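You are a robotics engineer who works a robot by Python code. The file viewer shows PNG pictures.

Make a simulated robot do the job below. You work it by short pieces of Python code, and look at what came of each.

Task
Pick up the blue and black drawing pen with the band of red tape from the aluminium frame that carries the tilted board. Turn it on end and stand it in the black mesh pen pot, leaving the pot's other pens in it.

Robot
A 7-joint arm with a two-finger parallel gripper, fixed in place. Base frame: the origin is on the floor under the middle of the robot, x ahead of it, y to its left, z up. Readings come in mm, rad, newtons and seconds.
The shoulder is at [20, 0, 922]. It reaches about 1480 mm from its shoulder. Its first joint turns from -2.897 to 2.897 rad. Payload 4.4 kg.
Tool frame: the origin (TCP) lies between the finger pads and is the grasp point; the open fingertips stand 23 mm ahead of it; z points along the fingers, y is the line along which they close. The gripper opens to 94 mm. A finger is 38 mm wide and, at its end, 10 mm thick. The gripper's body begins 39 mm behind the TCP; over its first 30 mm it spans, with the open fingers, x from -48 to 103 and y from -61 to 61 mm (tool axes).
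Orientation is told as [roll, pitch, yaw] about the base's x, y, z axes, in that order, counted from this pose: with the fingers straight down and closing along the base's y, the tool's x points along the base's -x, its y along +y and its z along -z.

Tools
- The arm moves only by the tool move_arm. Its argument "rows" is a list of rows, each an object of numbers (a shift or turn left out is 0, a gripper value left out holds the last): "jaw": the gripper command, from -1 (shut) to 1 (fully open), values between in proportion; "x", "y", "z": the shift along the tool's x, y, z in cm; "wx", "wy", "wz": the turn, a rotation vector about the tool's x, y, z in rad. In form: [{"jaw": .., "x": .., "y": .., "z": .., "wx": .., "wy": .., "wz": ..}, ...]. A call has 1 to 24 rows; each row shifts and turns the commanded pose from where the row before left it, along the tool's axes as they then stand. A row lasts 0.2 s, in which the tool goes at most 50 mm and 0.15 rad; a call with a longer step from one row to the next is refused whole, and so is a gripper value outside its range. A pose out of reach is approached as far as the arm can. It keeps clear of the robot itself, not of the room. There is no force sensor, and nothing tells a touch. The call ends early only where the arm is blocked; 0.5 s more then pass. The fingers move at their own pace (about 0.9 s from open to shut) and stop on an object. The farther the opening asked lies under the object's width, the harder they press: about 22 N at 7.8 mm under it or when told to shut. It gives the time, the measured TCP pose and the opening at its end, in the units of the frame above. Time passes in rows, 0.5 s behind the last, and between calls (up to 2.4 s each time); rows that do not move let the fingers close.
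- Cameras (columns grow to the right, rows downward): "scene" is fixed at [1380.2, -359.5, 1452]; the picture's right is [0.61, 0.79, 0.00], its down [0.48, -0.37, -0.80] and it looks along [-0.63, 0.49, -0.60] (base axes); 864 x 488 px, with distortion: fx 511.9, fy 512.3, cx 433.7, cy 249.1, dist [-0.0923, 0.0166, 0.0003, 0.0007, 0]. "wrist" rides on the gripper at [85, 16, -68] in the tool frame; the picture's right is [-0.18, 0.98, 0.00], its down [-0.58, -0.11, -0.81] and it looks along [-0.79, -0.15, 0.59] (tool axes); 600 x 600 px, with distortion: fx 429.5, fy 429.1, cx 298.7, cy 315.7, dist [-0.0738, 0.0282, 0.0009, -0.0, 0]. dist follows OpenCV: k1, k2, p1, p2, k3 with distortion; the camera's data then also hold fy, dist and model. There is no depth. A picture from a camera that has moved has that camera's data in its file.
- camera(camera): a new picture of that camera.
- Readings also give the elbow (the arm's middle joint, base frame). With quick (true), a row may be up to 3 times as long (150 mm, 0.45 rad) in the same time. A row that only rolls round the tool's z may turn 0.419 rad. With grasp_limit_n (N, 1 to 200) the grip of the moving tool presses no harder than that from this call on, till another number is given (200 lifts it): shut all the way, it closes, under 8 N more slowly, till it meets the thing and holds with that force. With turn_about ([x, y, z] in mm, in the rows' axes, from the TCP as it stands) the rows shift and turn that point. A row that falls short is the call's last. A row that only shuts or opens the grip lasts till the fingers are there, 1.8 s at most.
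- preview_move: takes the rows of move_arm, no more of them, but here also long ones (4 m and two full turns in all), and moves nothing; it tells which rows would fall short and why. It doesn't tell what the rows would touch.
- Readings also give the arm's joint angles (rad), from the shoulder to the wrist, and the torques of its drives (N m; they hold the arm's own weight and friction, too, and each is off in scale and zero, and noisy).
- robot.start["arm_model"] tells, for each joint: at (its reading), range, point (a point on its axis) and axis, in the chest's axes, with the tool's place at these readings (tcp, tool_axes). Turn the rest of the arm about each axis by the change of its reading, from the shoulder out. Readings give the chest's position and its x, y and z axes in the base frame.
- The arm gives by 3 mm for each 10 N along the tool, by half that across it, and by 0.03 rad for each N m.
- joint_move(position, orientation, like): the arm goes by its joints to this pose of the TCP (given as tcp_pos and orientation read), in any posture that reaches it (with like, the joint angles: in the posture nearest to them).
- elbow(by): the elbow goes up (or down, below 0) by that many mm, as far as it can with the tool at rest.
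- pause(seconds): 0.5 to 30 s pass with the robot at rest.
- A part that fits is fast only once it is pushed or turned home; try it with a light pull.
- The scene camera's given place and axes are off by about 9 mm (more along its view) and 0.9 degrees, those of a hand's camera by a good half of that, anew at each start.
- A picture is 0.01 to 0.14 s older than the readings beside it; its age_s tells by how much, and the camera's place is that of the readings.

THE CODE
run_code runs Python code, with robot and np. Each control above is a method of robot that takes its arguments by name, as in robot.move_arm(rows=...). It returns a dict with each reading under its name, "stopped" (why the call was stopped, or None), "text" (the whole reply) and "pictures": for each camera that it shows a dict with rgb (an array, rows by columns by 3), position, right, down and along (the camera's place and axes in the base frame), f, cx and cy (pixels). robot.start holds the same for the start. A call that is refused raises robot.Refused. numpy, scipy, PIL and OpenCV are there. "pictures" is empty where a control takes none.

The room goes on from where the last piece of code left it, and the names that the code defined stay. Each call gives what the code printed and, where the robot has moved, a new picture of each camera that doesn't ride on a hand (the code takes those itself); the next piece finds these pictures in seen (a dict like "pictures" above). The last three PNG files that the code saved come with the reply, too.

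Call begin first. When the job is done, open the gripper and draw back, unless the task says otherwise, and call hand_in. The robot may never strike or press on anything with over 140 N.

Request:
begin()

```text
The code runs in /workdir/runs/start0.
time: 0.0
tcp_pos: [750.9, -291.9, 1034.7]
orientation: [-0.001, -0.001, 0.001]
grip_width: 94.0
joint angles: [0.379, 0.164, 0.302, 1.728, 0.0, 0.948, -0.379]
joint torques: [-2.75, -45.12, -29.37, -33.11, -0.97, 0.09, 0.94]
elbow: [253.7, -93.9, 1537.0]
chest position: [-0.8, -0.1, 922.3]
chest axes: [[1.0, -0.0002, 0.0], [0.0002, 1.0, 0.0], [0.0, 0.0, 1.0]]
at 0 s; pictures: scene
```

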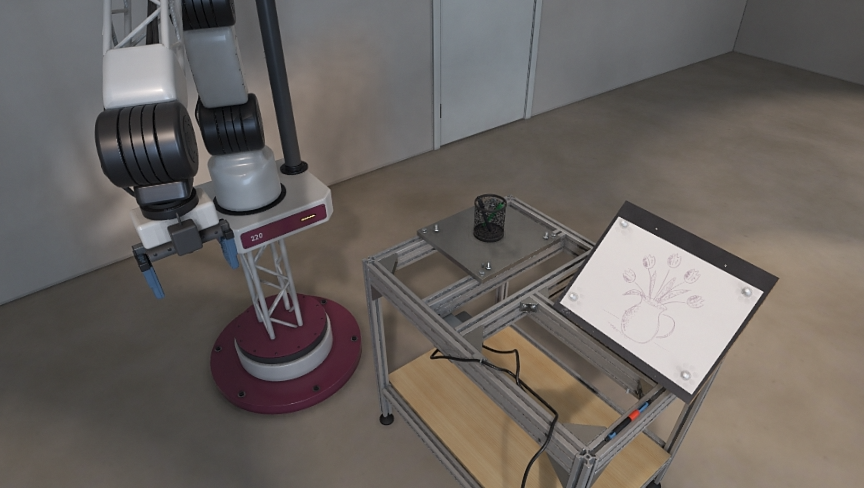

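```python
from PIL import Image
import cv2
s=robot.start
print({k:(v if k!='pictures' else None) for k,v in s.items()})
p=s['pictures']['scene']
print({k:v for k,v in p.items() if k!='rgb'})
im=Image.fromarray(p['rgb'])
im.crop((560,360,720,488)).resize((960,768),Image.LANCZOS).save('a.png')
im.crop((410,170,570,298)).resize((960,768),Image.LANCZOS).save('b.png')
w=robot.camera(camera='wrist')
print(w.keys()); 
print({k:v for k,v in w['pictures']['wrist'].items() if k!='rgb'})
Image.fromarray(w['pictures']['wrist']['rgb']).save('c.png')
```

```text
{'stopped': None, 'text': 'time: 0.0\ntcp_pos: [750.9, -291.9, 1034.7]\norientation: [-0.001, -0.001, 0.001]\ngrip_width: 94.0\njoint angles: [0.379, 0.164, 0.302, 1.728, 0.0, 0.948, -0.379]\njoint torques: [-2.75, -45.12, -29.37, -33.11, -0.97, 0.09, 0.94]\nelbow: [253.7, -93.9, 1537.0]\nchest position: [-0.8, -0.1, 922.3]\nchest axes: [[1.0, -0.0002, 0.0], [0.0002, 1.0, 0.0], [0.0, 0.0, 1.0]]', 'time': 0.0, 'tcp_pos': [750.9, -291.9, 1034.7], 'orientation': [-0.001, -0.001, 0.001], 'grip_width': 94.0, 'joint angles': [0.379, 0.164, 0.302, 1.728, 0.0, 0.948, -0.379], 'joint torques': [-2.75, -45.12, -29.37, -33.11, -0.97, 0.09, 0.94], 'elbow': [253.7, -93.9, 1537.0], 'chest position': [-0.8, -0.1, 922.3], 'chest axes': [[1.0, -0.0002, 0.0], [0.0002, 1.0, 0.0], [0.0, 0.0, 1.0]], 'pictures': None, 'arm_model': {'at': [0.37891, 0.16476, 0.30194, 1.72805, 0.0, 0.94684, -0.37874], 'range': [[-2.86234, 2.86234], [-1.46608, 2.05949], [-0.45379, 1.65806], [0.03491, 2.56563], [-2.86234, 2.86234], [-2.00713, 2.00713], [-3.00197, 3.00197]], 'point': [[20.0, 0.0, -221.9], [20.0, 0.0, 0.0], [71.5, -20.5, 333.4], [253.4, -92.9, 613.3], [430.5, -163.4, 536.3], [750.5, -290.8, 288.4], [750.5, -290.8, 218.4]], 'axis': [[0.0, 0.0, -1.0], [0.3699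, 0.9291, 0.0], [0.3699, 0.9291, 0.0], [0.3699, 0.9291, 0.0], [0.754, -0.3002, -0.5842], [0.3699, 0.9291, -0.0001], [0.0, 0.0, -1.0]], 'slides': [False, False, False, False, False, False, False], 'tcp': [750.5, -290.8, 111.4], 'tool_axes': [[-1.0, 0.0002, 0.0], [0.0002, 1.0, 0.0], [0.0, 0.0, -1.0]]}}
{'position': array([1380.2, -359.5, 1452. ]), 'right': array([0.6114, 0.7913, 0.    ]), 'down': array([ 0.476 , -0.3678, -0.7988]), 'along': array([-0.6321,  0.4884, -0.6016]), 'f': 511.9, 'cx': 433.7, 'cy': 249.1, 'fy': 512.3, 'dist': array([-0.0923,  0.0166,  0.0003,  0.0007,  0.    ]), 'model': 'radial', 'age_s': 0.049}
dict_keys(['stopped', 'text', 'taken', 'pictures'])
{'position': array([ 664.5, -275. , 1103.3]), 'right': array([ 1.861e-01,  9.825e-01, -4.000e-04]), 'down': array([ 0.5806, -0.1097,  0.8068]), 'along': array([ 0.7926, -0.1504, -0.5909]), 'f': 429.5, 'cx': 298.7, 'cy': 315.7, 'fy': 429.1, 'dist': array([-0.0738,  0.0282,  0.0009, -0.    ,  0.    ]), 'model': 'radial', 'age_s': 0.019}
at 0 s; pictures: a.png, b.png, c.png
```

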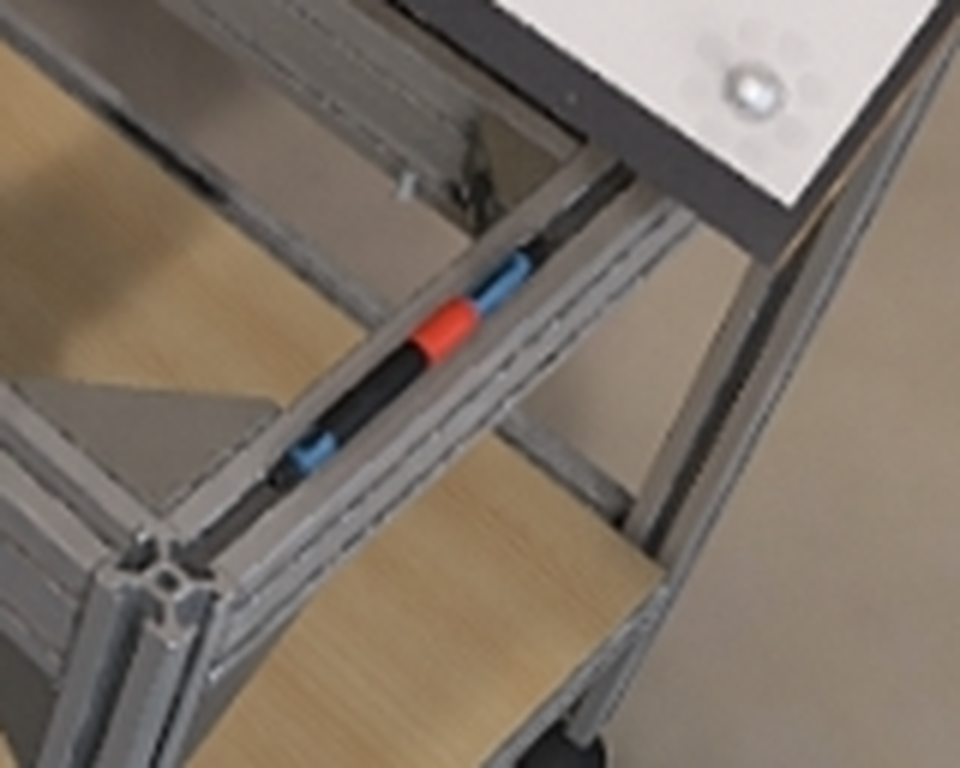

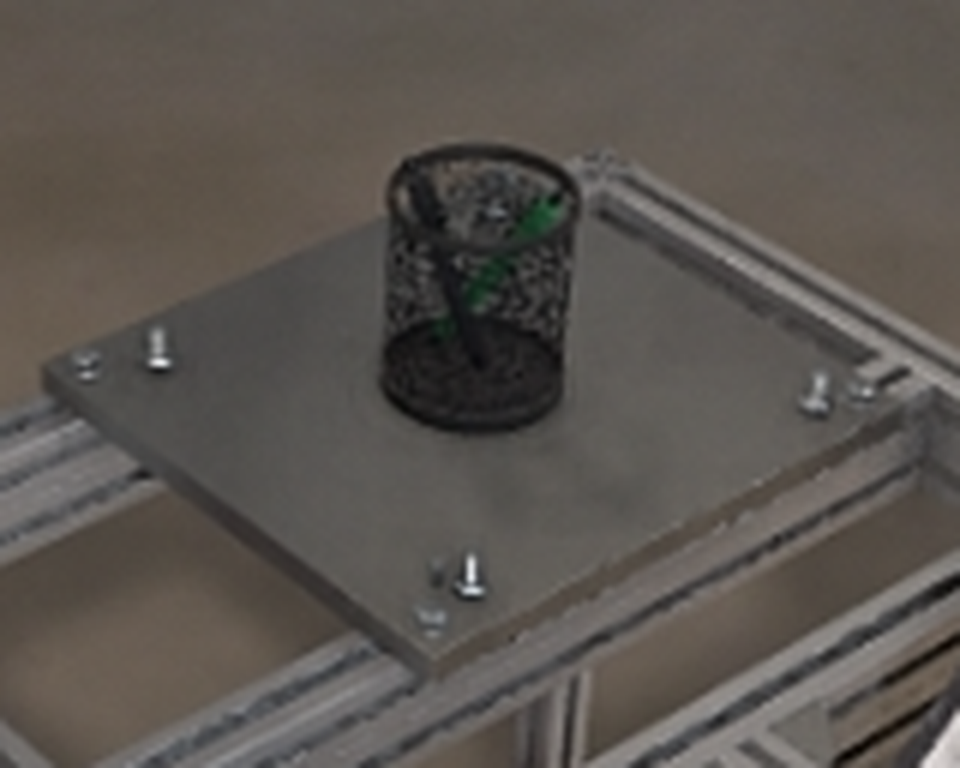

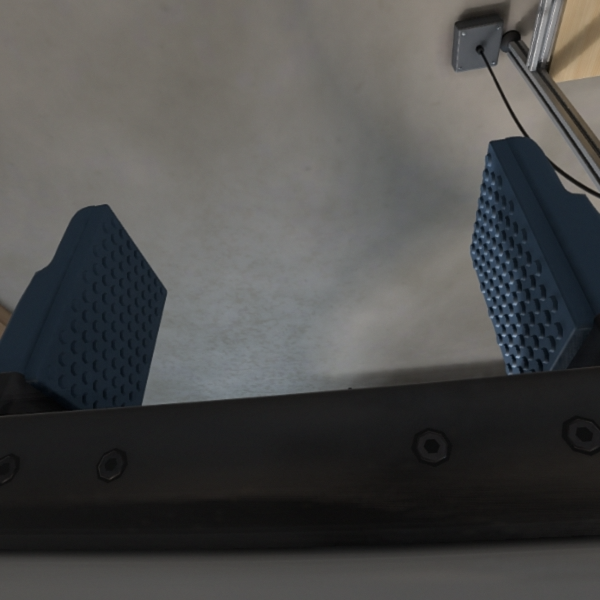

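```python
from scipy.spatial.transform import Rotation as Rot
def K(p): return np.array([[p['f'],0,p['cx']],[0,p['fy'],p['cy']],[0,0,1.]])
def CR(p):
    M=np.array([p['right'],p['down'],p['along']]).T
    u,_,vt=np.linalg.svd(M); return u@vt
def ray(p,u,v):
    x=cv2.undistortPointsIter(np.array([[[u,v]]],float),K(p),np.array(p['dist'],float),None,None,(3,100,1e-9))[0,0]
    d=CR(p)@np.array([x[0],x[1],1]); return np.array(p['position'],float),d/np.linalg.norm(d)
def onz(p,u,v,z):
    o,d=ray(p,u,v); return o+d*(z-o[2])/d[2]
def proj(p,P):
    P=np.atleast_2d(np.array(P,float)); c=(P-p['position'])@CR(p)
    return cv2.projectPoints(c,np.zeros(3),np.zeros(3),K(p),np.array(p['dist'],float))[0][:,0]
def tri(obs):
    A=np.zeros((3,3));b=np.zeros(3);rs=[]
    for p,u,v in obs:
        o,d=ray(p,u,v);M=np.eye(3)-np.outer(d,d);A+=M;b+=M@o;rs.append((o,M))
    X=np.linalg.solve(A,b); return X,[round(float(np.linalg.norm(M@(X-o))),1) for o,M in rs]
np.set_printoptions(precision=3,suppress=True,linewidth=160)
S0=robot.start['pictures']['scene']
f=onz(S0,386,421,0);print(f)
for z in (650,700,750,800,850):
    print(z,onz(S0,368,261,z),'corner',onz(S0,587,457,z),'pen',onz(S0,607,438,z),onz(S0,649,401,z),'pot',onz(S0,489,234,z+10),'far',onz(S0,510,197,z))
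im.resize((1728,976),Image.LANCZOS).save('a.png')
```

```text
[501.167 121.354   0.   ]
650 [475.404 129.463 650.   ] corner [1167.728  137.254  650.   ] pen [1166.098  194.456  650.   ] [1167.022  322.167  650.   ] pot [585.41  441.838 660.   ] far [471.519 633.841 650.   ]
700 [531.813  98.979 700.   ] corner [1180.975  106.284  700.   ] pen [1179.446  159.92   700.   ] [1180.312  279.669  700.   ] pot [635.586 391.249 710.   ] far [528.17  571.912 700.   ]
750 [588.222  68.495 750.   ] corner [1194.221   75.314  750.   ] pen [1192.794  125.384  750.   ] [1193.603  237.171  750.   ] pot [685.762 340.659 760.   ] far [584.821 509.983 750.   ]
800 [644.63   38.011 800.   ] corner [1207.467   44.344  800.   ] pen [1206.142   90.848  800.   ] [1206.893  194.673  800.   ] pot [735.938 290.07  810.   ] far [641.472 448.054 800.   ]
850 [701.039   7.527 850.   ] corner [1220.714   13.375  850.   ] pen [1219.49    56.313  850.   ] [1220.183  152.175  850.   ] pot [786.115 239.48  860.   ] far [698.123 386.125 850.   ]
at 0 s; pictures: a.png
```

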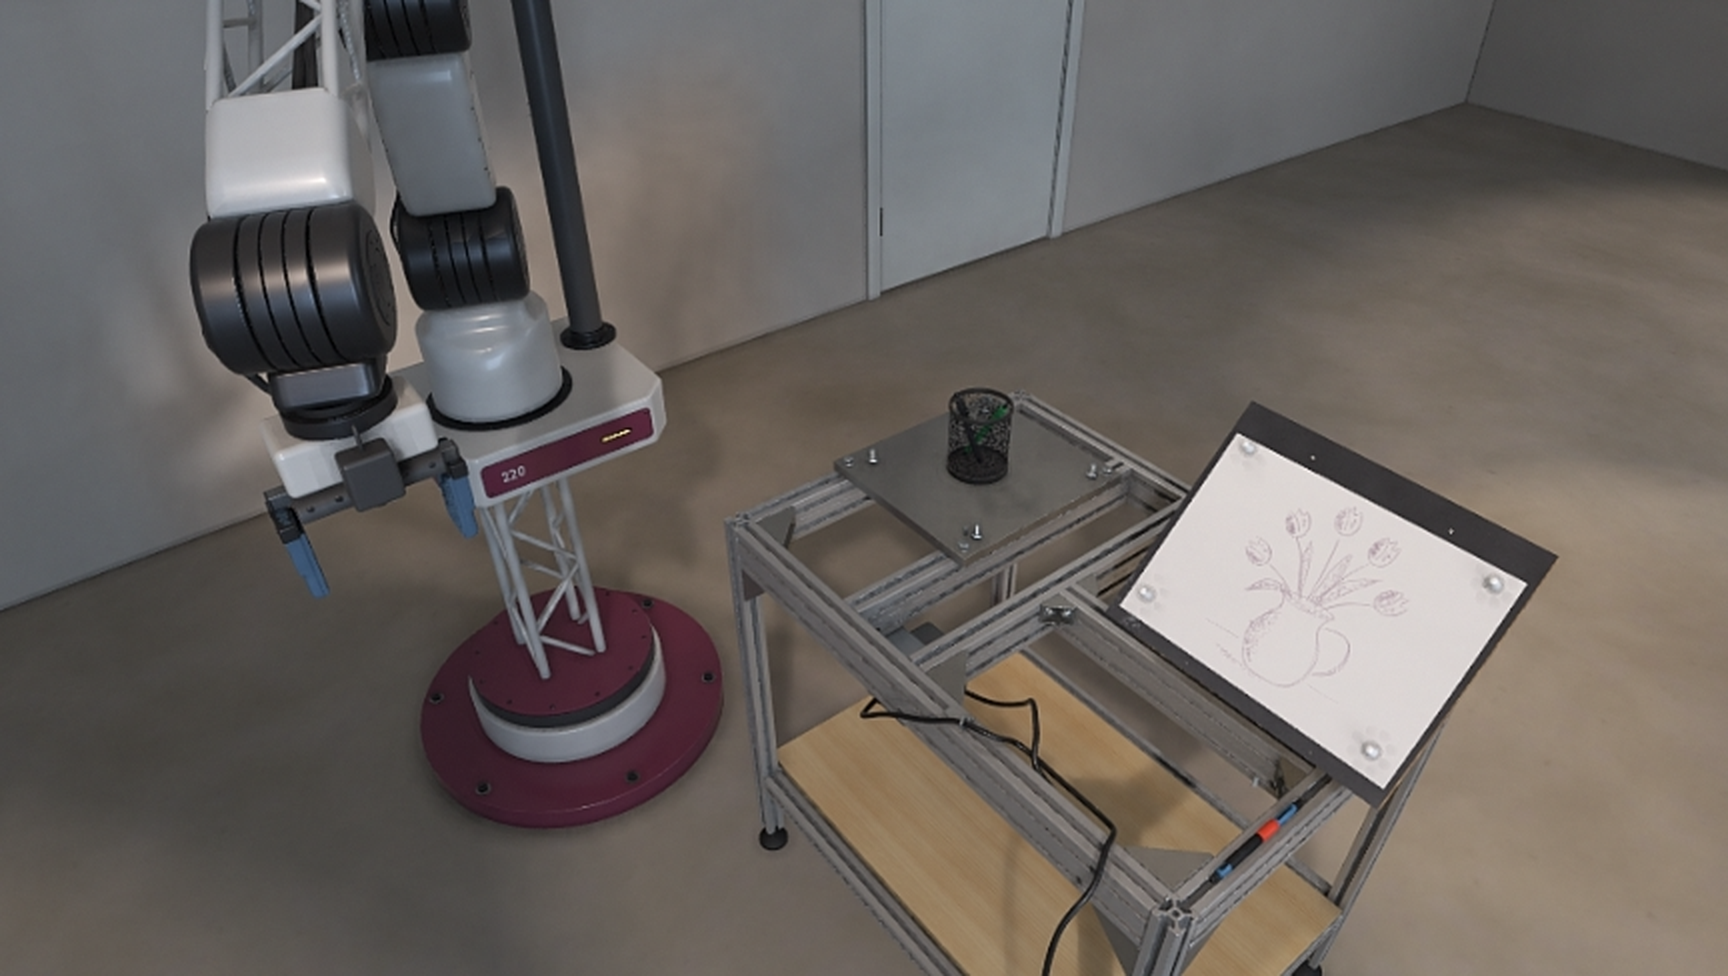

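```python
R0=np.diag([-1.,1,-1])
def o2R(o): return Rot.from_euler('xyz',o).as_matrix()@R0
def R2o(R): return Rot.from_matrix(R@R0.T).as_euler('xyz')
last=robot.start
def cur(): return np.array(last['tcp_pos'],float),o2R(last['orientation'])
def mkrows(P,R,P1,R1,step=40,astep=0.12,jaw=None):
    rv=Rot.from_matrix(R.T@R1).as_rotvec()
    n=int(max(1,np.ceil(np.linalg.norm(P1-P)/step),np.ceil(np.linalg.norm(rv)/astep)))
    rows=[];Rc=R.copy()
    for i in range(n):
        d=Rc.T@((P1-P)/n)/10; w=rv/n
        r=dict(x=d[0],y=d[1],z=d[2],wx=w[0],wy=w[1],wz=w[2]); r={k:float(v) for k,v in r.items()}
        if jaw is not None: r['jaw']=jaw
        rows.append(r); Rc=Rc@Rot.from_rotvec(w).as_matrix()
    return rows
def show(r):
    print({k:r.get(k) for k in ('time','stopped','tcp_pos','orientation','grip_width','joint angles','joint torques','elbow')})
def go(P1,R1=None,step=40,astep=0.12,jaw=None,quiet=False,**kw):
    global last
    P,R=cur(); P1=np.array(P1,float)
    if R1 is None: R1=R
    rows=mkrows(P,R,P1,R1,step,astep,jaw)
    for i in range(0,len(rows),24):
        last=robot.move_arm(rows=rows[i:i+24],**kw)
        if last['stopped']: print('STOP',last['text']); break
    if not quiet: show(last)
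    return last
def pre(P1,R1):
    P,R=cur(); r=robot.preview_move(rows=mkrows(P,R,np.array(P1,float),R1,200,0.4)); print(r['text'])
def cam(name='wrist',save=None,scale=1):
    p=robot.camera(camera=name)['pictures'][name]
    if save:
        i=Image.fromarray(p['rgb']); i.resize((int(i.width*scale),int(i.height*scale)),Image.LANCZOS).save(save)
    return p
def crop(p,box,name,k=4):
    i=Image.fromarray(p['rgb']).crop(box); i.resize((i.width*k,i.height*k),Image.LANCZOS).save(name)
Ry90=o2R([0,0,np.pi/2])
pre([1170,80,900],Ry90)
go([1170,80,900],Ry90)
W1=cam(save='a.png',scale=1.6)
```

```text
every row is in reach
{'time': 3.5, 'stopped': None, 'tcp_pos': [1170.0, 82.7, 900.8], 'orientation': [-0.002, -0.003, 1.573], 'grip_width': 94.0, 'joint angles': [-0.072, 0.838, 0.169, 0.986, 0.002, 1.147, -1.501], 'joint torques': [-1.92, -86.21, -40.78, -35.67, -0.89, 0.37, 0.96], 'elbow': [582.5, 41.0, 1290.7]}
at 4 s; pictures: scene, a.png
```

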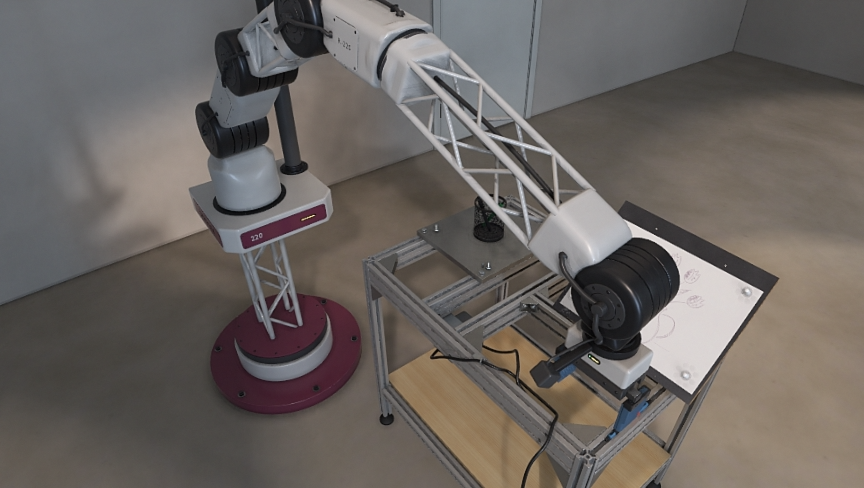

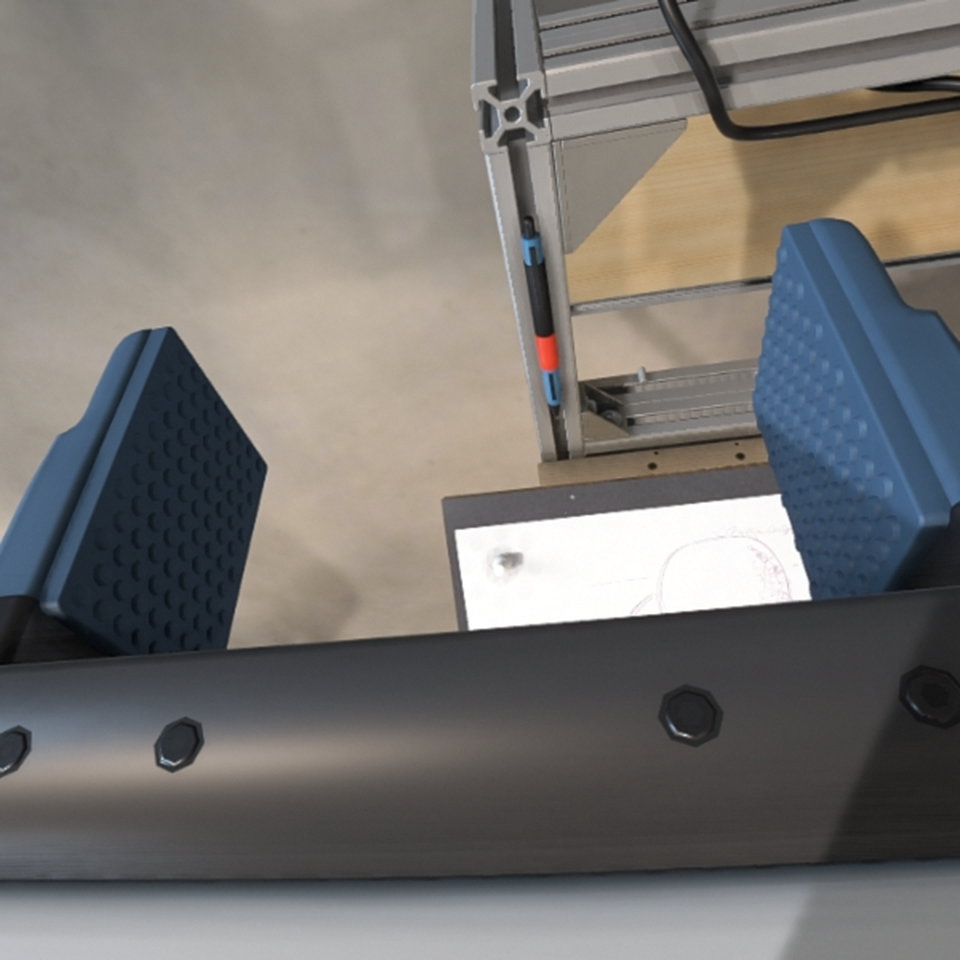

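```python
crop(W1,(280,40,400,320),'a.png',4)
go([1170,160,800],Ry90)
W2=cam(save='b.png',scale=1.6)
go([1100,160,800],o2R([0,0,np.pi/2-0.5]))
W3=cam(save='c.png',scale=1.6)
```

```text
{'time': 4.8, 'stopped': None, 'tcp_pos': [1168.5, 159.4, 800.0], 'orientation': [0.003, 0.007, 1.568], 'grip_width': 94.0, 'joint angles': [-0.14, 0.908, 0.204, 0.967, -0.005, 1.066, -1.428], 'joint torques': [-1.83, -86.83, -39.59, -33.91, -1.01, 0.18, 0.84], 'elbow': [603.8, 82.6, 1238.2]}
{'time': 6.3, 'stopped': None, 'tcp_pos': [1101.5, 158.4, 797.8], 'orientation': [0.006, -0.011, 1.073], 'grip_width': 94.0, 'joint angles': [-0.143, 0.77, 0.276, 1.134, 0.014, 0.962, -0.937], 'joint torques': [-3.0, -82.87, -39.2, -32.02, -1.04, 0.2, 0.9], 'elbow': [567.6, 76.7, 1293.1]}
at 6 s; pictures: scene, a.png, b.png, c.png
```

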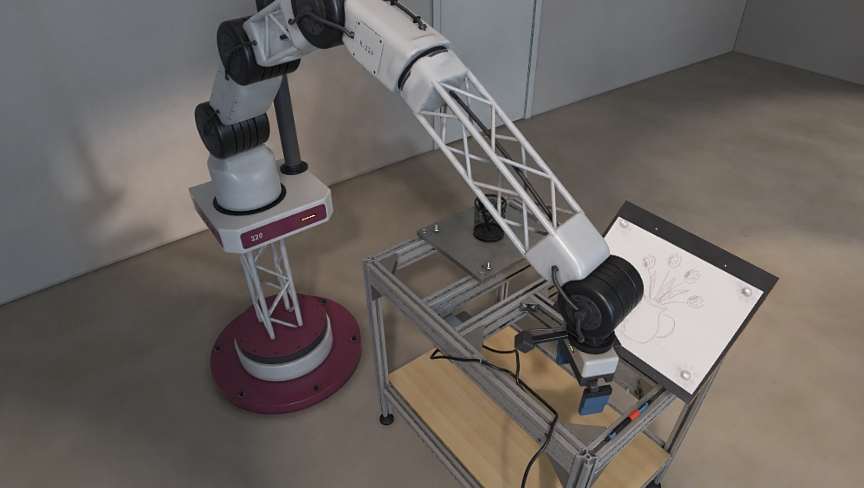

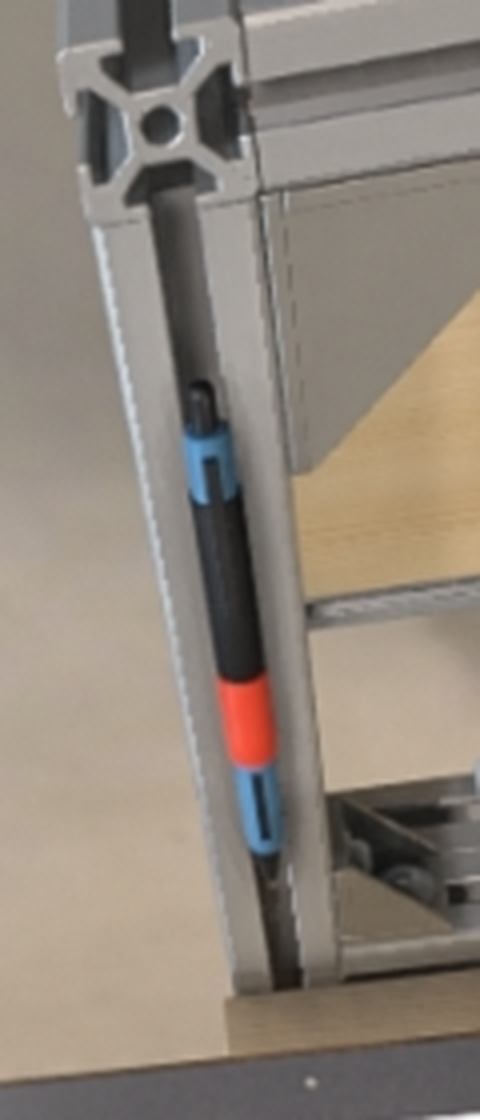

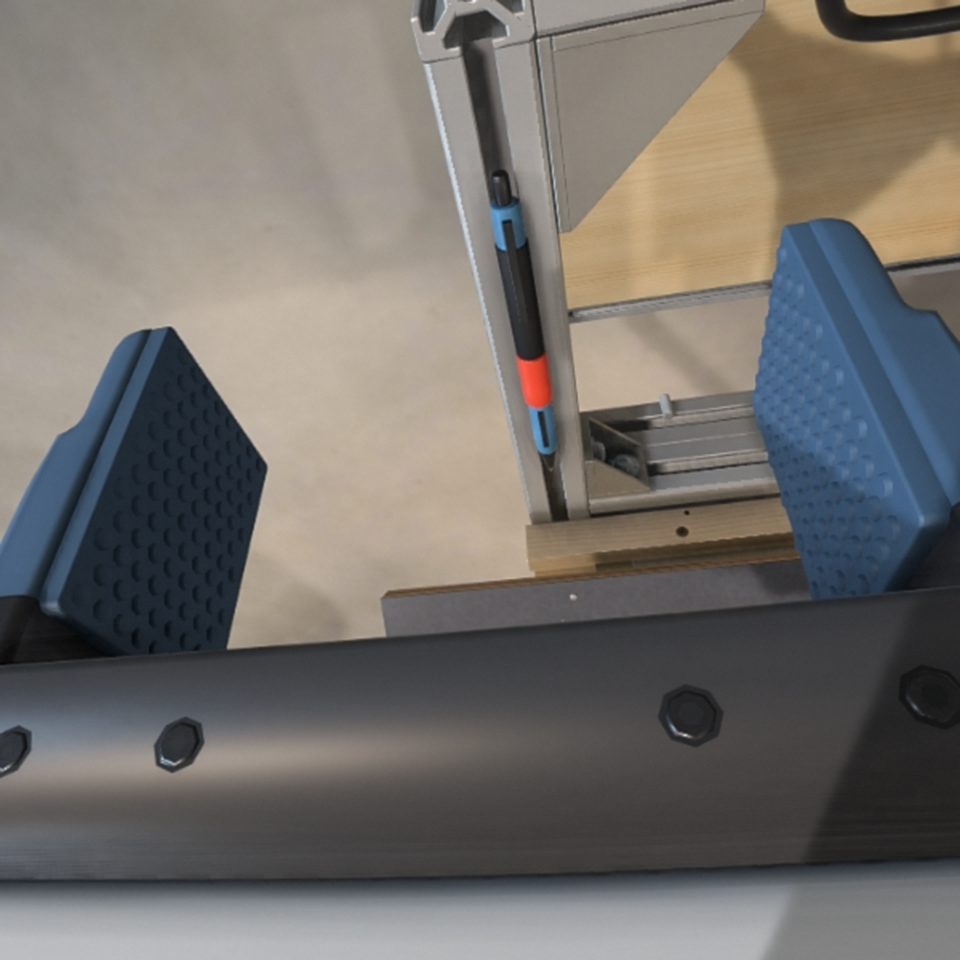

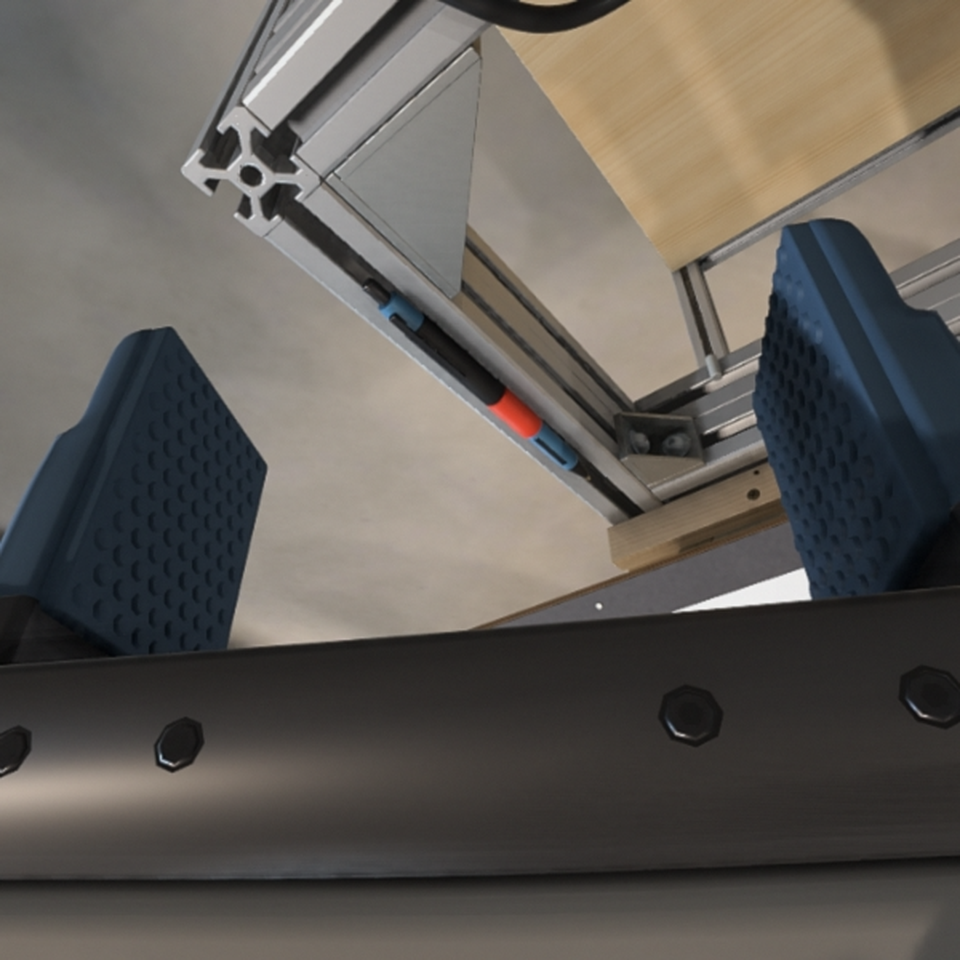

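```python
crop(W2,(250,0,400,340),'a.png',4)
crop(W3,(100,60,420,360),'b.png',4)
k=1.6
def f16(u,v): return ((u+.5)/k-.5,(v+.5)/k-.5)
def T(name,*a):
    X,e=tri(a); print(name,X,e); return X
T('hole',(W1,*f16(512,114)),(W3,*f16(251,176)))
T('hole+scene',(W1,*f16(512,114)),(W3,*f16(251,176)),(S0,560+165/6-.4,360+582/6-.4))
T('button',(W1,*f16(529,218)),(W2,*f16(500,173)),(W3,*f16(368,285)))
T('tip',(W1,*f16(557,416)),(W2,*f16(552,470)),(W3,*f16(590,480)))
T('red',(W1,*f16(547,354)),(W2,*f16(535,381)),(W3,*f16(515,413)))
T('boardpin',(W1,*f16(572,497)),(W2,*f16(573,597)),(W3,*f16(599,606)))
T('woodhole',(W1,*f16(653,466)),(W2,*f16(682,531)),(W3,*f16(754,494)))
T('boardcorner',(W1,*f16(442,497)),(W2,*f16(383,598)))
```

```text
hole [1163.054  129.589  668.564] [1.2, 1.2]
hole+scene [1167.049  132.31   659.778] [4.1, 1.6, 2.8]
button [1162.504  177.429  672.115] [1.9, 0.6, 1.5]
tip [1161.373  314.488  673.533] [2.8, 1.1, 1.8]
red [1162.53   260.847  672.557] [0.6, 1.0, 0.4]
boardpin [1157.014  300.71   745.787] [1.5, 1.1, 0.7]
woodhole [1103.555  360.731  683.293] [1.6, 0.9, 1.0]
boardcorner [1223.372  278.71   751.819] [1.0, 1.0]
at 6 s; pictures: a.png, b.png
```

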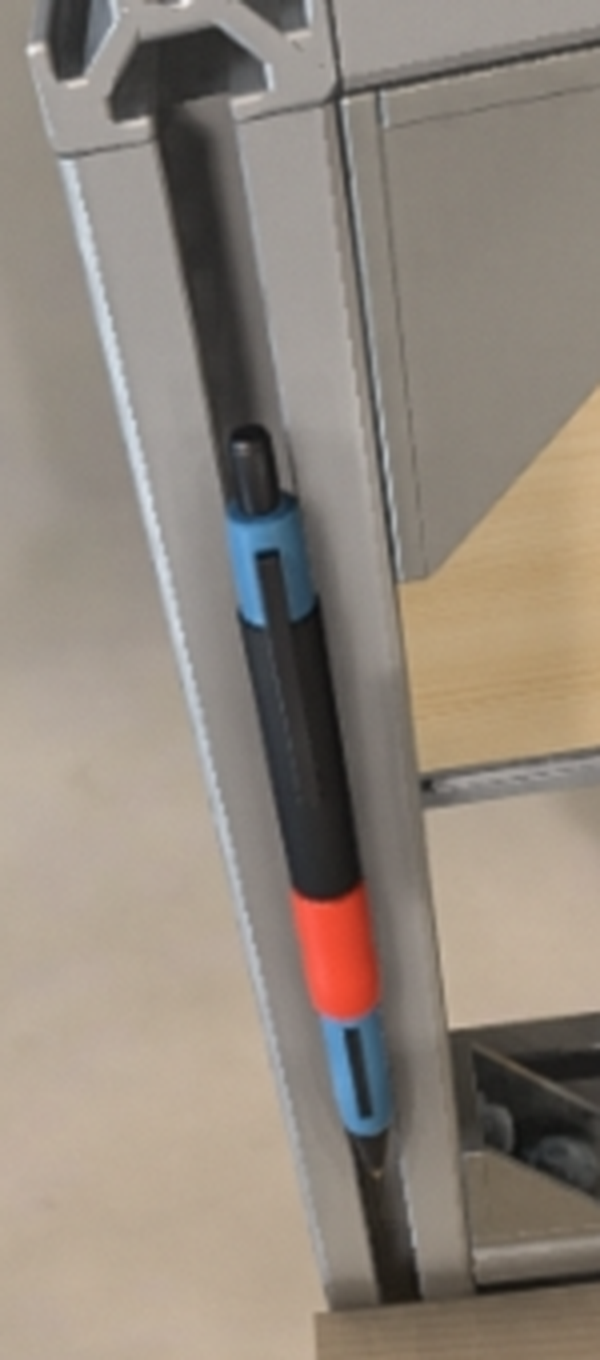

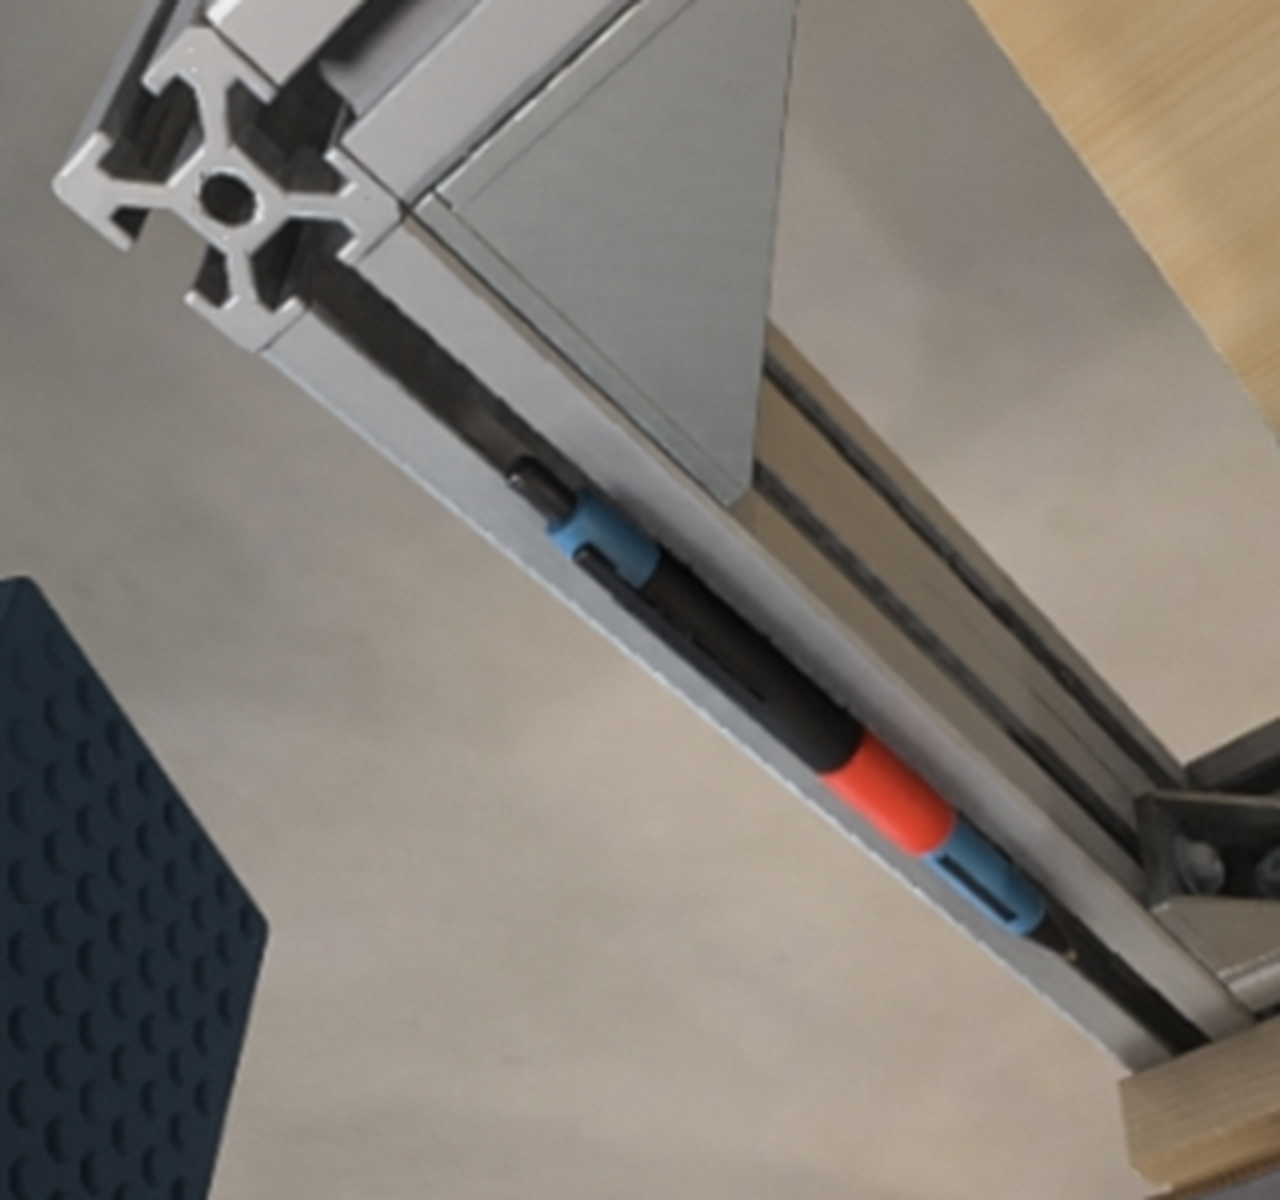

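```python
P,R=cur()
print('cam in tool',R.T@(W3['position']-P),R.T@CR(W3))
img=cv2.resize(W3['rgb'],None,fx=1.6,fy=1.6,interpolation=cv2.INTER_CUBIC).copy()
for sy in(-47,47):
    pts=[P+R@np.array(q) for q in [(19,sy,-20),(19,sy,23),(-19,sy,23),(-19,sy,-20)]]
    uv=(proj(W3,pts)+.5)*1.6-.5; print(uv)
    cv2.polylines(img,[uv.round().astype(np.int32)],False,(255,255,0),1)
Image.fromarray(img).save('a.png')
am=robot.start['arm_model']
q0=np.array(am['at']);rng=np.array(am['range']);CH=np.array([0,0,922.])
def fk(q,allp=False):
    Rr=np.eye(3);t=np.zeros(3);pts=[]
    for i in range(7):
        a=np.array(am['axis'][i]);a=a/np.linalg.norm(a);p=np.array(am['point'][i])
        pts.append(Rr@p+t+CH)
        Ri=Rot.from_rotvec(a*(q[i]-q0[i])).as_matrix()
        t=t+Rr@(p-Ri@p);Rr=Rr@Ri
    Pp=Rr@np.array(am['tcp'])+t+CH;Rt=Rr@np.array(am['tool_axes']).T
    return (Pp,Rt,pts) if allp else (Pp,Rt)
a,b=fk(last['joint angles']);print(a,R2o(b))
from scipy.optimize import least_squares
def ik(P,R,qi):
    qi=np.clip(np.array(qi,float),rng[:,0]+.02,rng[:,1]-.02)
    def res(q):
        a,b=fk(q);return np.r_[(a-P)/100,Rot.from_matrix(b.T@R).as_rotvec()*3,0.003*(q-qi)]
    s=least_squares(res,qi,bounds=(rng[:,0]+.01,rng[:,1]-.01));return s.x,np.linalg.norm(s.fun[:6])
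def Rh(az,down=0):
    z=np.array([np.cos(az)*np.cos(down),np.sin(az)*np.cos(down),-np.sin(down)]);y=np.array([np.sin(az),-np.cos(az),0]);x=np.cross(y,z)
    return np.array([x,y,z]).T
print(Rh(0))
for az in np.radians([-135,-90,-60,-30,0,20,60,90,120]):
    sols=[]
    for j5 in(-2,-1,1,2):
      for j6 in(-1.2,1.2):
        for j7 in (-2,2):
          q,e=ik(np.array([590,425,800.]),Rh(az),[-.6,.3,.5,1.8,j5,j6,j7])
          if e<.01 and not any(np.abs(q-s_).max()<.7 for s_ in sols): sols.append(q)
    print(round(np.degrees(az)),sols)
```

```text
cam in tool [ 85.225  16.855 -69.442] [[-0.183 -0.582 -0.792]
 [ 0.983 -0.109 -0.147]
 [-0.001 -0.806  0.592]]
[[103.9   547.283]
 [184.465 337.671]
 [274.666 473.349]
 [233.544 660.742]]
[[841.995 465.309]
 [751.221 248.596]
 [727.198 417.672]
 [785.011 615.553]]
[1100.61   157.694  797.734] [ 0.007 -0.009  1.072]
[[ 0.  0.  1.]
 [ 0. -1.  0.]
 [ 1.  0. -0.]]
-135 []
-90 [array([-0.813,  0.489,  0.634,  1.514, -0.825,  1.929, -0.363]), array([-0.813,  0.495,  0.623,  1.522,  2.318, -1.928,  2.781])]
-60 [array([-0.876,  0.603,  0.311,  1.872, -1.238,  1.691, -0.336]), array([-0.876,  0.407,  0.668,  1.648,  1.896, -1.712,  2.746])]
-30 [array([-0.889,  0.182,  0.926,  1.656, -1.718,  1.512, -0.374]), array([-0.889,  0.321,  0.699,  1.804,  1.421, -1.522,  2.828])]
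0 [array([-0.824,  0.259,  0.715,  1.945,  0.837, -1.421,  2.977]), array([-0.824,  0.139,  0.896,  1.832, -2.298,  1.385, -0.204])]
20 [array([-0.734, -0.174,  1.285,  1.649,  0.412, -1.219,  2.992]), array([-0.734,  0.178,  0.807,  1.951, -2.749,  1.38 , -0.078])]
60 [array([-0.514,  0.031,  1.022,  1.8  , -0.552, -1.324, -2.992]), array([-0.514,  0.359,  0.54 ,  2.096,  2.603,  1.445,  0.074])]
90 [array([-0.41 ,  0.254,  0.765,  1.836, -1.175, -1.458, -2.878]), array([-0.41 ,  0.121,  0.97 ,  1.703,  1.959,  1.435,  0.32 ])]
120 [array([-0.391,  0.38 ,  0.661,  1.732, -1.694, -1.618, -2.776]), array([-0.391,  0.314,  0.774,  1.658,  1.449,  1.622,  0.393])]
at 6 s; pictures: a.png
```

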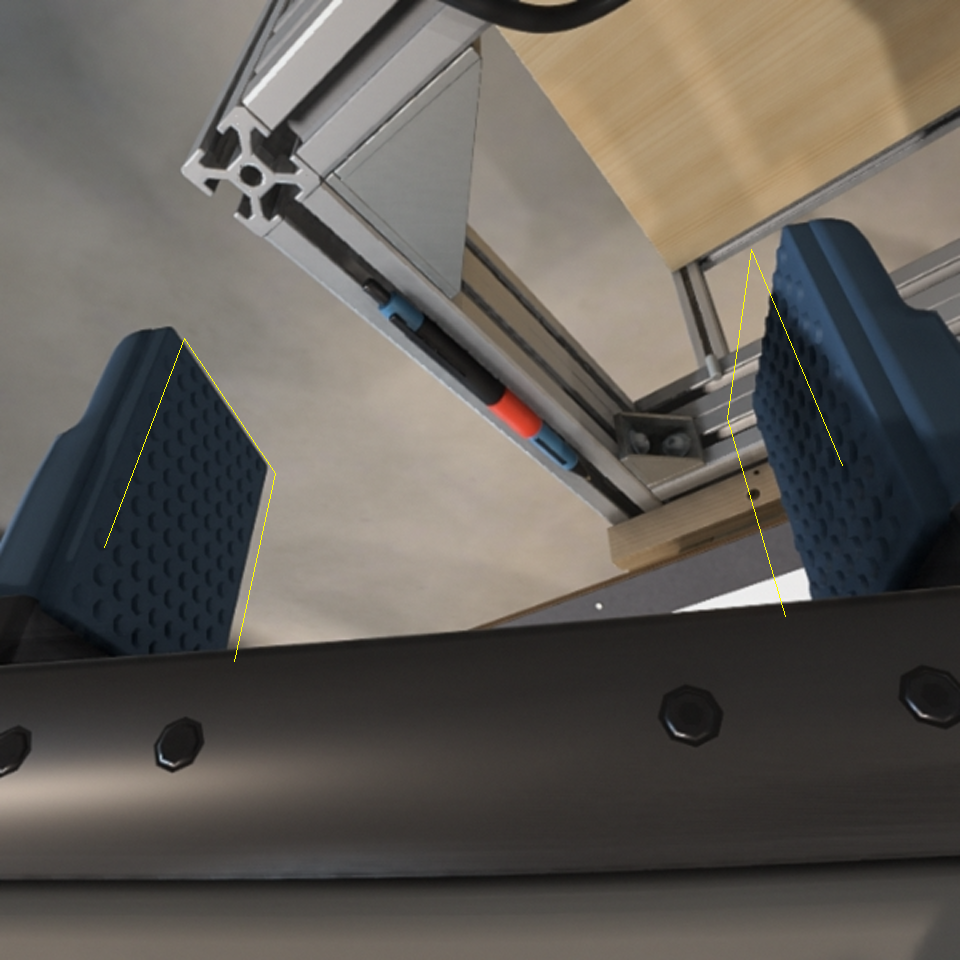

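```python
V=[W1,W2,W3];VP=[None,None,last]
def look(T,yaw,h,ang=35,side=0):
    R=o2R([0,0,np.radians(yaw)])
    c=np.array(T)+np.array([0,0,h])+R[:,0]*h*np.tan(np.radians(ang))+R[:,1]*side
    return c-R@np.array([85,16,-68.]),R
Tg=[1162,175,670]
for yaw,h,ang in[(0,190,36),(-40,220,36),(45,300,38),(140,190,38)]:
    P1,R1=look(Tg,yaw,h,ang,16);print(P1)
    go(P1,R1);robot.pause(seconds=0.5);V.append(cam());VP.append(last)
Image.fromarray(np.vstack([np.hstack([V[3]['rgb'],V[4]['rgb']]),np.hstack([V[5]['rgb'],V[6]['rgb']])])).save('a.png')
```

```text
[1108.957  175.     792.   ]
{'time': 8.5, 'stopped': None, 'tcp_pos': [1108.4, 175.2, 792.7], 'orientation': [-0.002, 0.0, 0.0], 'grip_width': 94.0, 'joint angles': [-0.159, 0.791, 0.274, 1.107, -0.002, 0.972, 0.161], 'joint torques': [-3.82, -83.58, -38.95, -33.31, -0.95, -0.1, 0.78], 'elbow': [571.6, 88.6, 1284.1]}
[1104.67   223.106  822.   ]
{'time': 10.5, 'stopped': None, 'tcp_pos': [1106.0, 224.8, 822.1], 'orientation': [-0.002, 0.0, -0.705], 'grip_width': 94.0, 'joint angles': [-0.204, 0.784, 0.26, 1.089, -0.003, 1.011, 0.911], 'joint torques': [-2.09, -81.86, -37.99, -34.04, -0.91, -0.07, 0.84], 'elbow': [562.5, 112.1, 1288.6]}
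[1056.368   69.368  902.   ]
{'time': 14.1, 'stopped': None, 'tcp_pos': [1054.7, 66.4, 899.3], 'orientation': [-0.006, -0.001, 0.788], 'grip_width': 94.0, 'joint angles': [-0.065, 0.6, 0.297, 1.246, -0.003, 0.995, -0.723], 'joint torques': [-2.48, -73.19, -37.33, -31.55, -1.1, 0.12, 0.88], 'elbow': [502.3, 34.0, 1372.6]}
[1210.601  134.219  792.   ]
{'time': 17.8, 'stopped': None, 'tcp_pos': [1210.9, 137.6, 793.0], 'orientation': [0.004, 0.002, 2.447], 'grip_width': 94.0, 'joint angles': [-0.113, 0.995, 0.185, 0.831, -0.002, 1.134, -2.332], 'joint torques': [-4.03, -91.53, -42.28, -34.73, -0.93, 0.09, 0.86], 'elbow': [632.9, 70.7, 1190.6]}
at 18 s; pictures: scene, a.png
```

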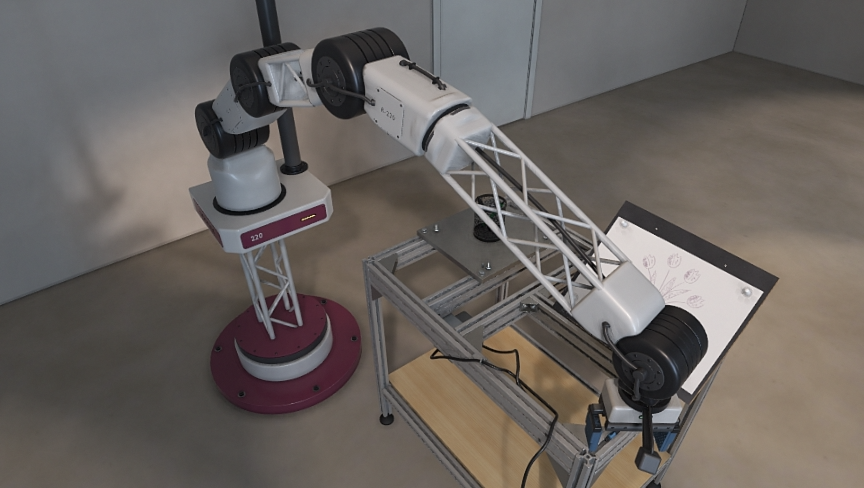

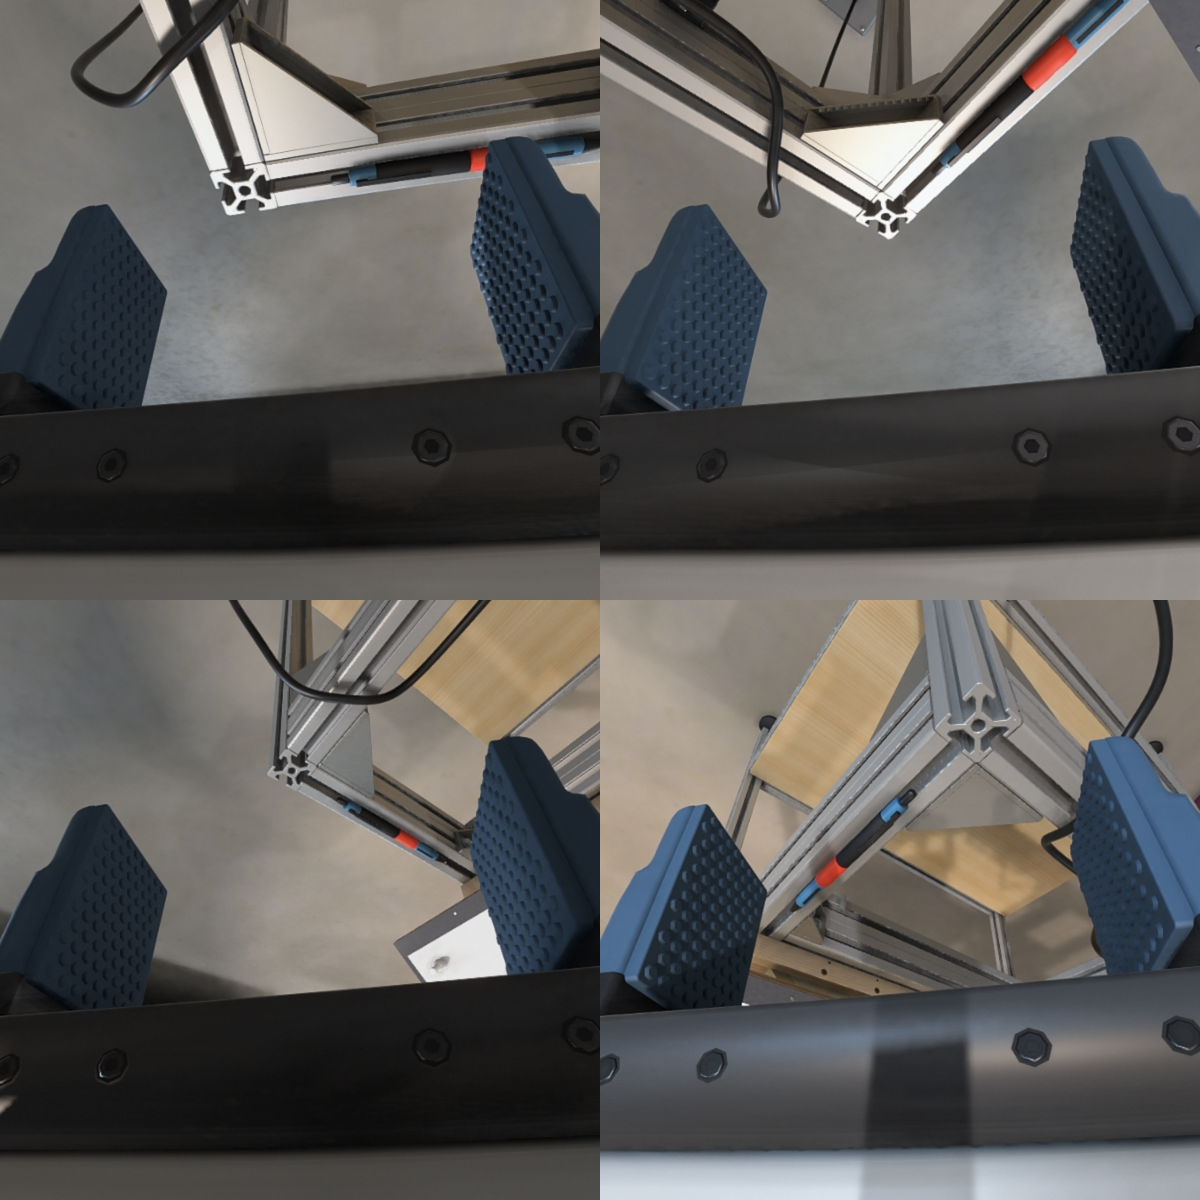

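```python
def look2(T,R,d,ang=42):
    dirt=np.array([-np.sin(np.radians(ang)),-0.10,np.cos(np.radians(ang))]);dirt/=np.linalg.norm(dirt)
    c=np.array(T)-R@dirt*d
    return c-R@np.array([85,16,-68.])
Rx=lambda a:Rot.from_rotvec([np.radians(a),0,0]).as_matrix()
RyM=lambda a:Rot.from_rotvec([0,np.radians(a),0]).as_matrix()
for R1,d in[(Rx(30)@Ry90,270),(RyM(-30)@Ry90,270),(Rx(-25)@Ry90,290)]:
    P1=look2([1162,170,670],R1,d,38);print(P1)
    pre(P1,R1)
    go(P1,R1);robot.pause(seconds=0.5);V.append(cam());VP.append(last)
Image.fromarray(np.hstack([V[7]['rgb'],V[8]['rgb'],V[9]['rgb']])).save('a.png')
```

```text
[1151.134   28.515  754.252]
every row is in reach
{'time': 20.4, 'stopped': None, 'tcp_pos': [1149.7, 27.3, 754.6], 'orientation': [0.001, -0.53, 1.568], 'grip_width': 94.0, 'joint angles': [0.054, 0.909, 0.229, 1.049, 0.613, 1.075, -1.953], 'joint torques': [-2.82, -88.05, -39.13, -34.2, -0.32, 0.49, 0.77], 'elbow': [612.4, -33.2, 1226.8]}
[1080.736   89.596  789.021]
every row is in reach
{'time': 22.8, 'stopped': None, 'tcp_pos': [1082.5, 89.9, 788.8], 'orientation': [-0.525, -0.007, 1.57], 'grip_width': 94.0, 'joint angles': [-0.091, 0.616, 0.354, 1.386, -0.147, 0.267, -1.347], 'joint torques': [-1.72, -73.97, -36.5, -31.31, -1.04, -0.69, 0.73], 'elbow': [520.8, 45.7, 1349.2]}
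[1149.144  153.386  853.614]
every row is in reach
{'time': 24.9, 'stopped': None, 'tcp_pos': [1150.4, 153.9, 852.6], 'orientation': [0.007, 0.442, 1.576], 'grip_width': 94.0, 'joint angles': [-0.201, 0.887, 0.162, 1.009, -0.461, 1.22, -1.183], 'joint torques': [-3.78, -87.09, -38.74, -33.26, -1.62, 0.32, 0.91], 'elbow': [585.1, 117.9, 1262.3]}
at 25 s; pictures: scene, a.png
```

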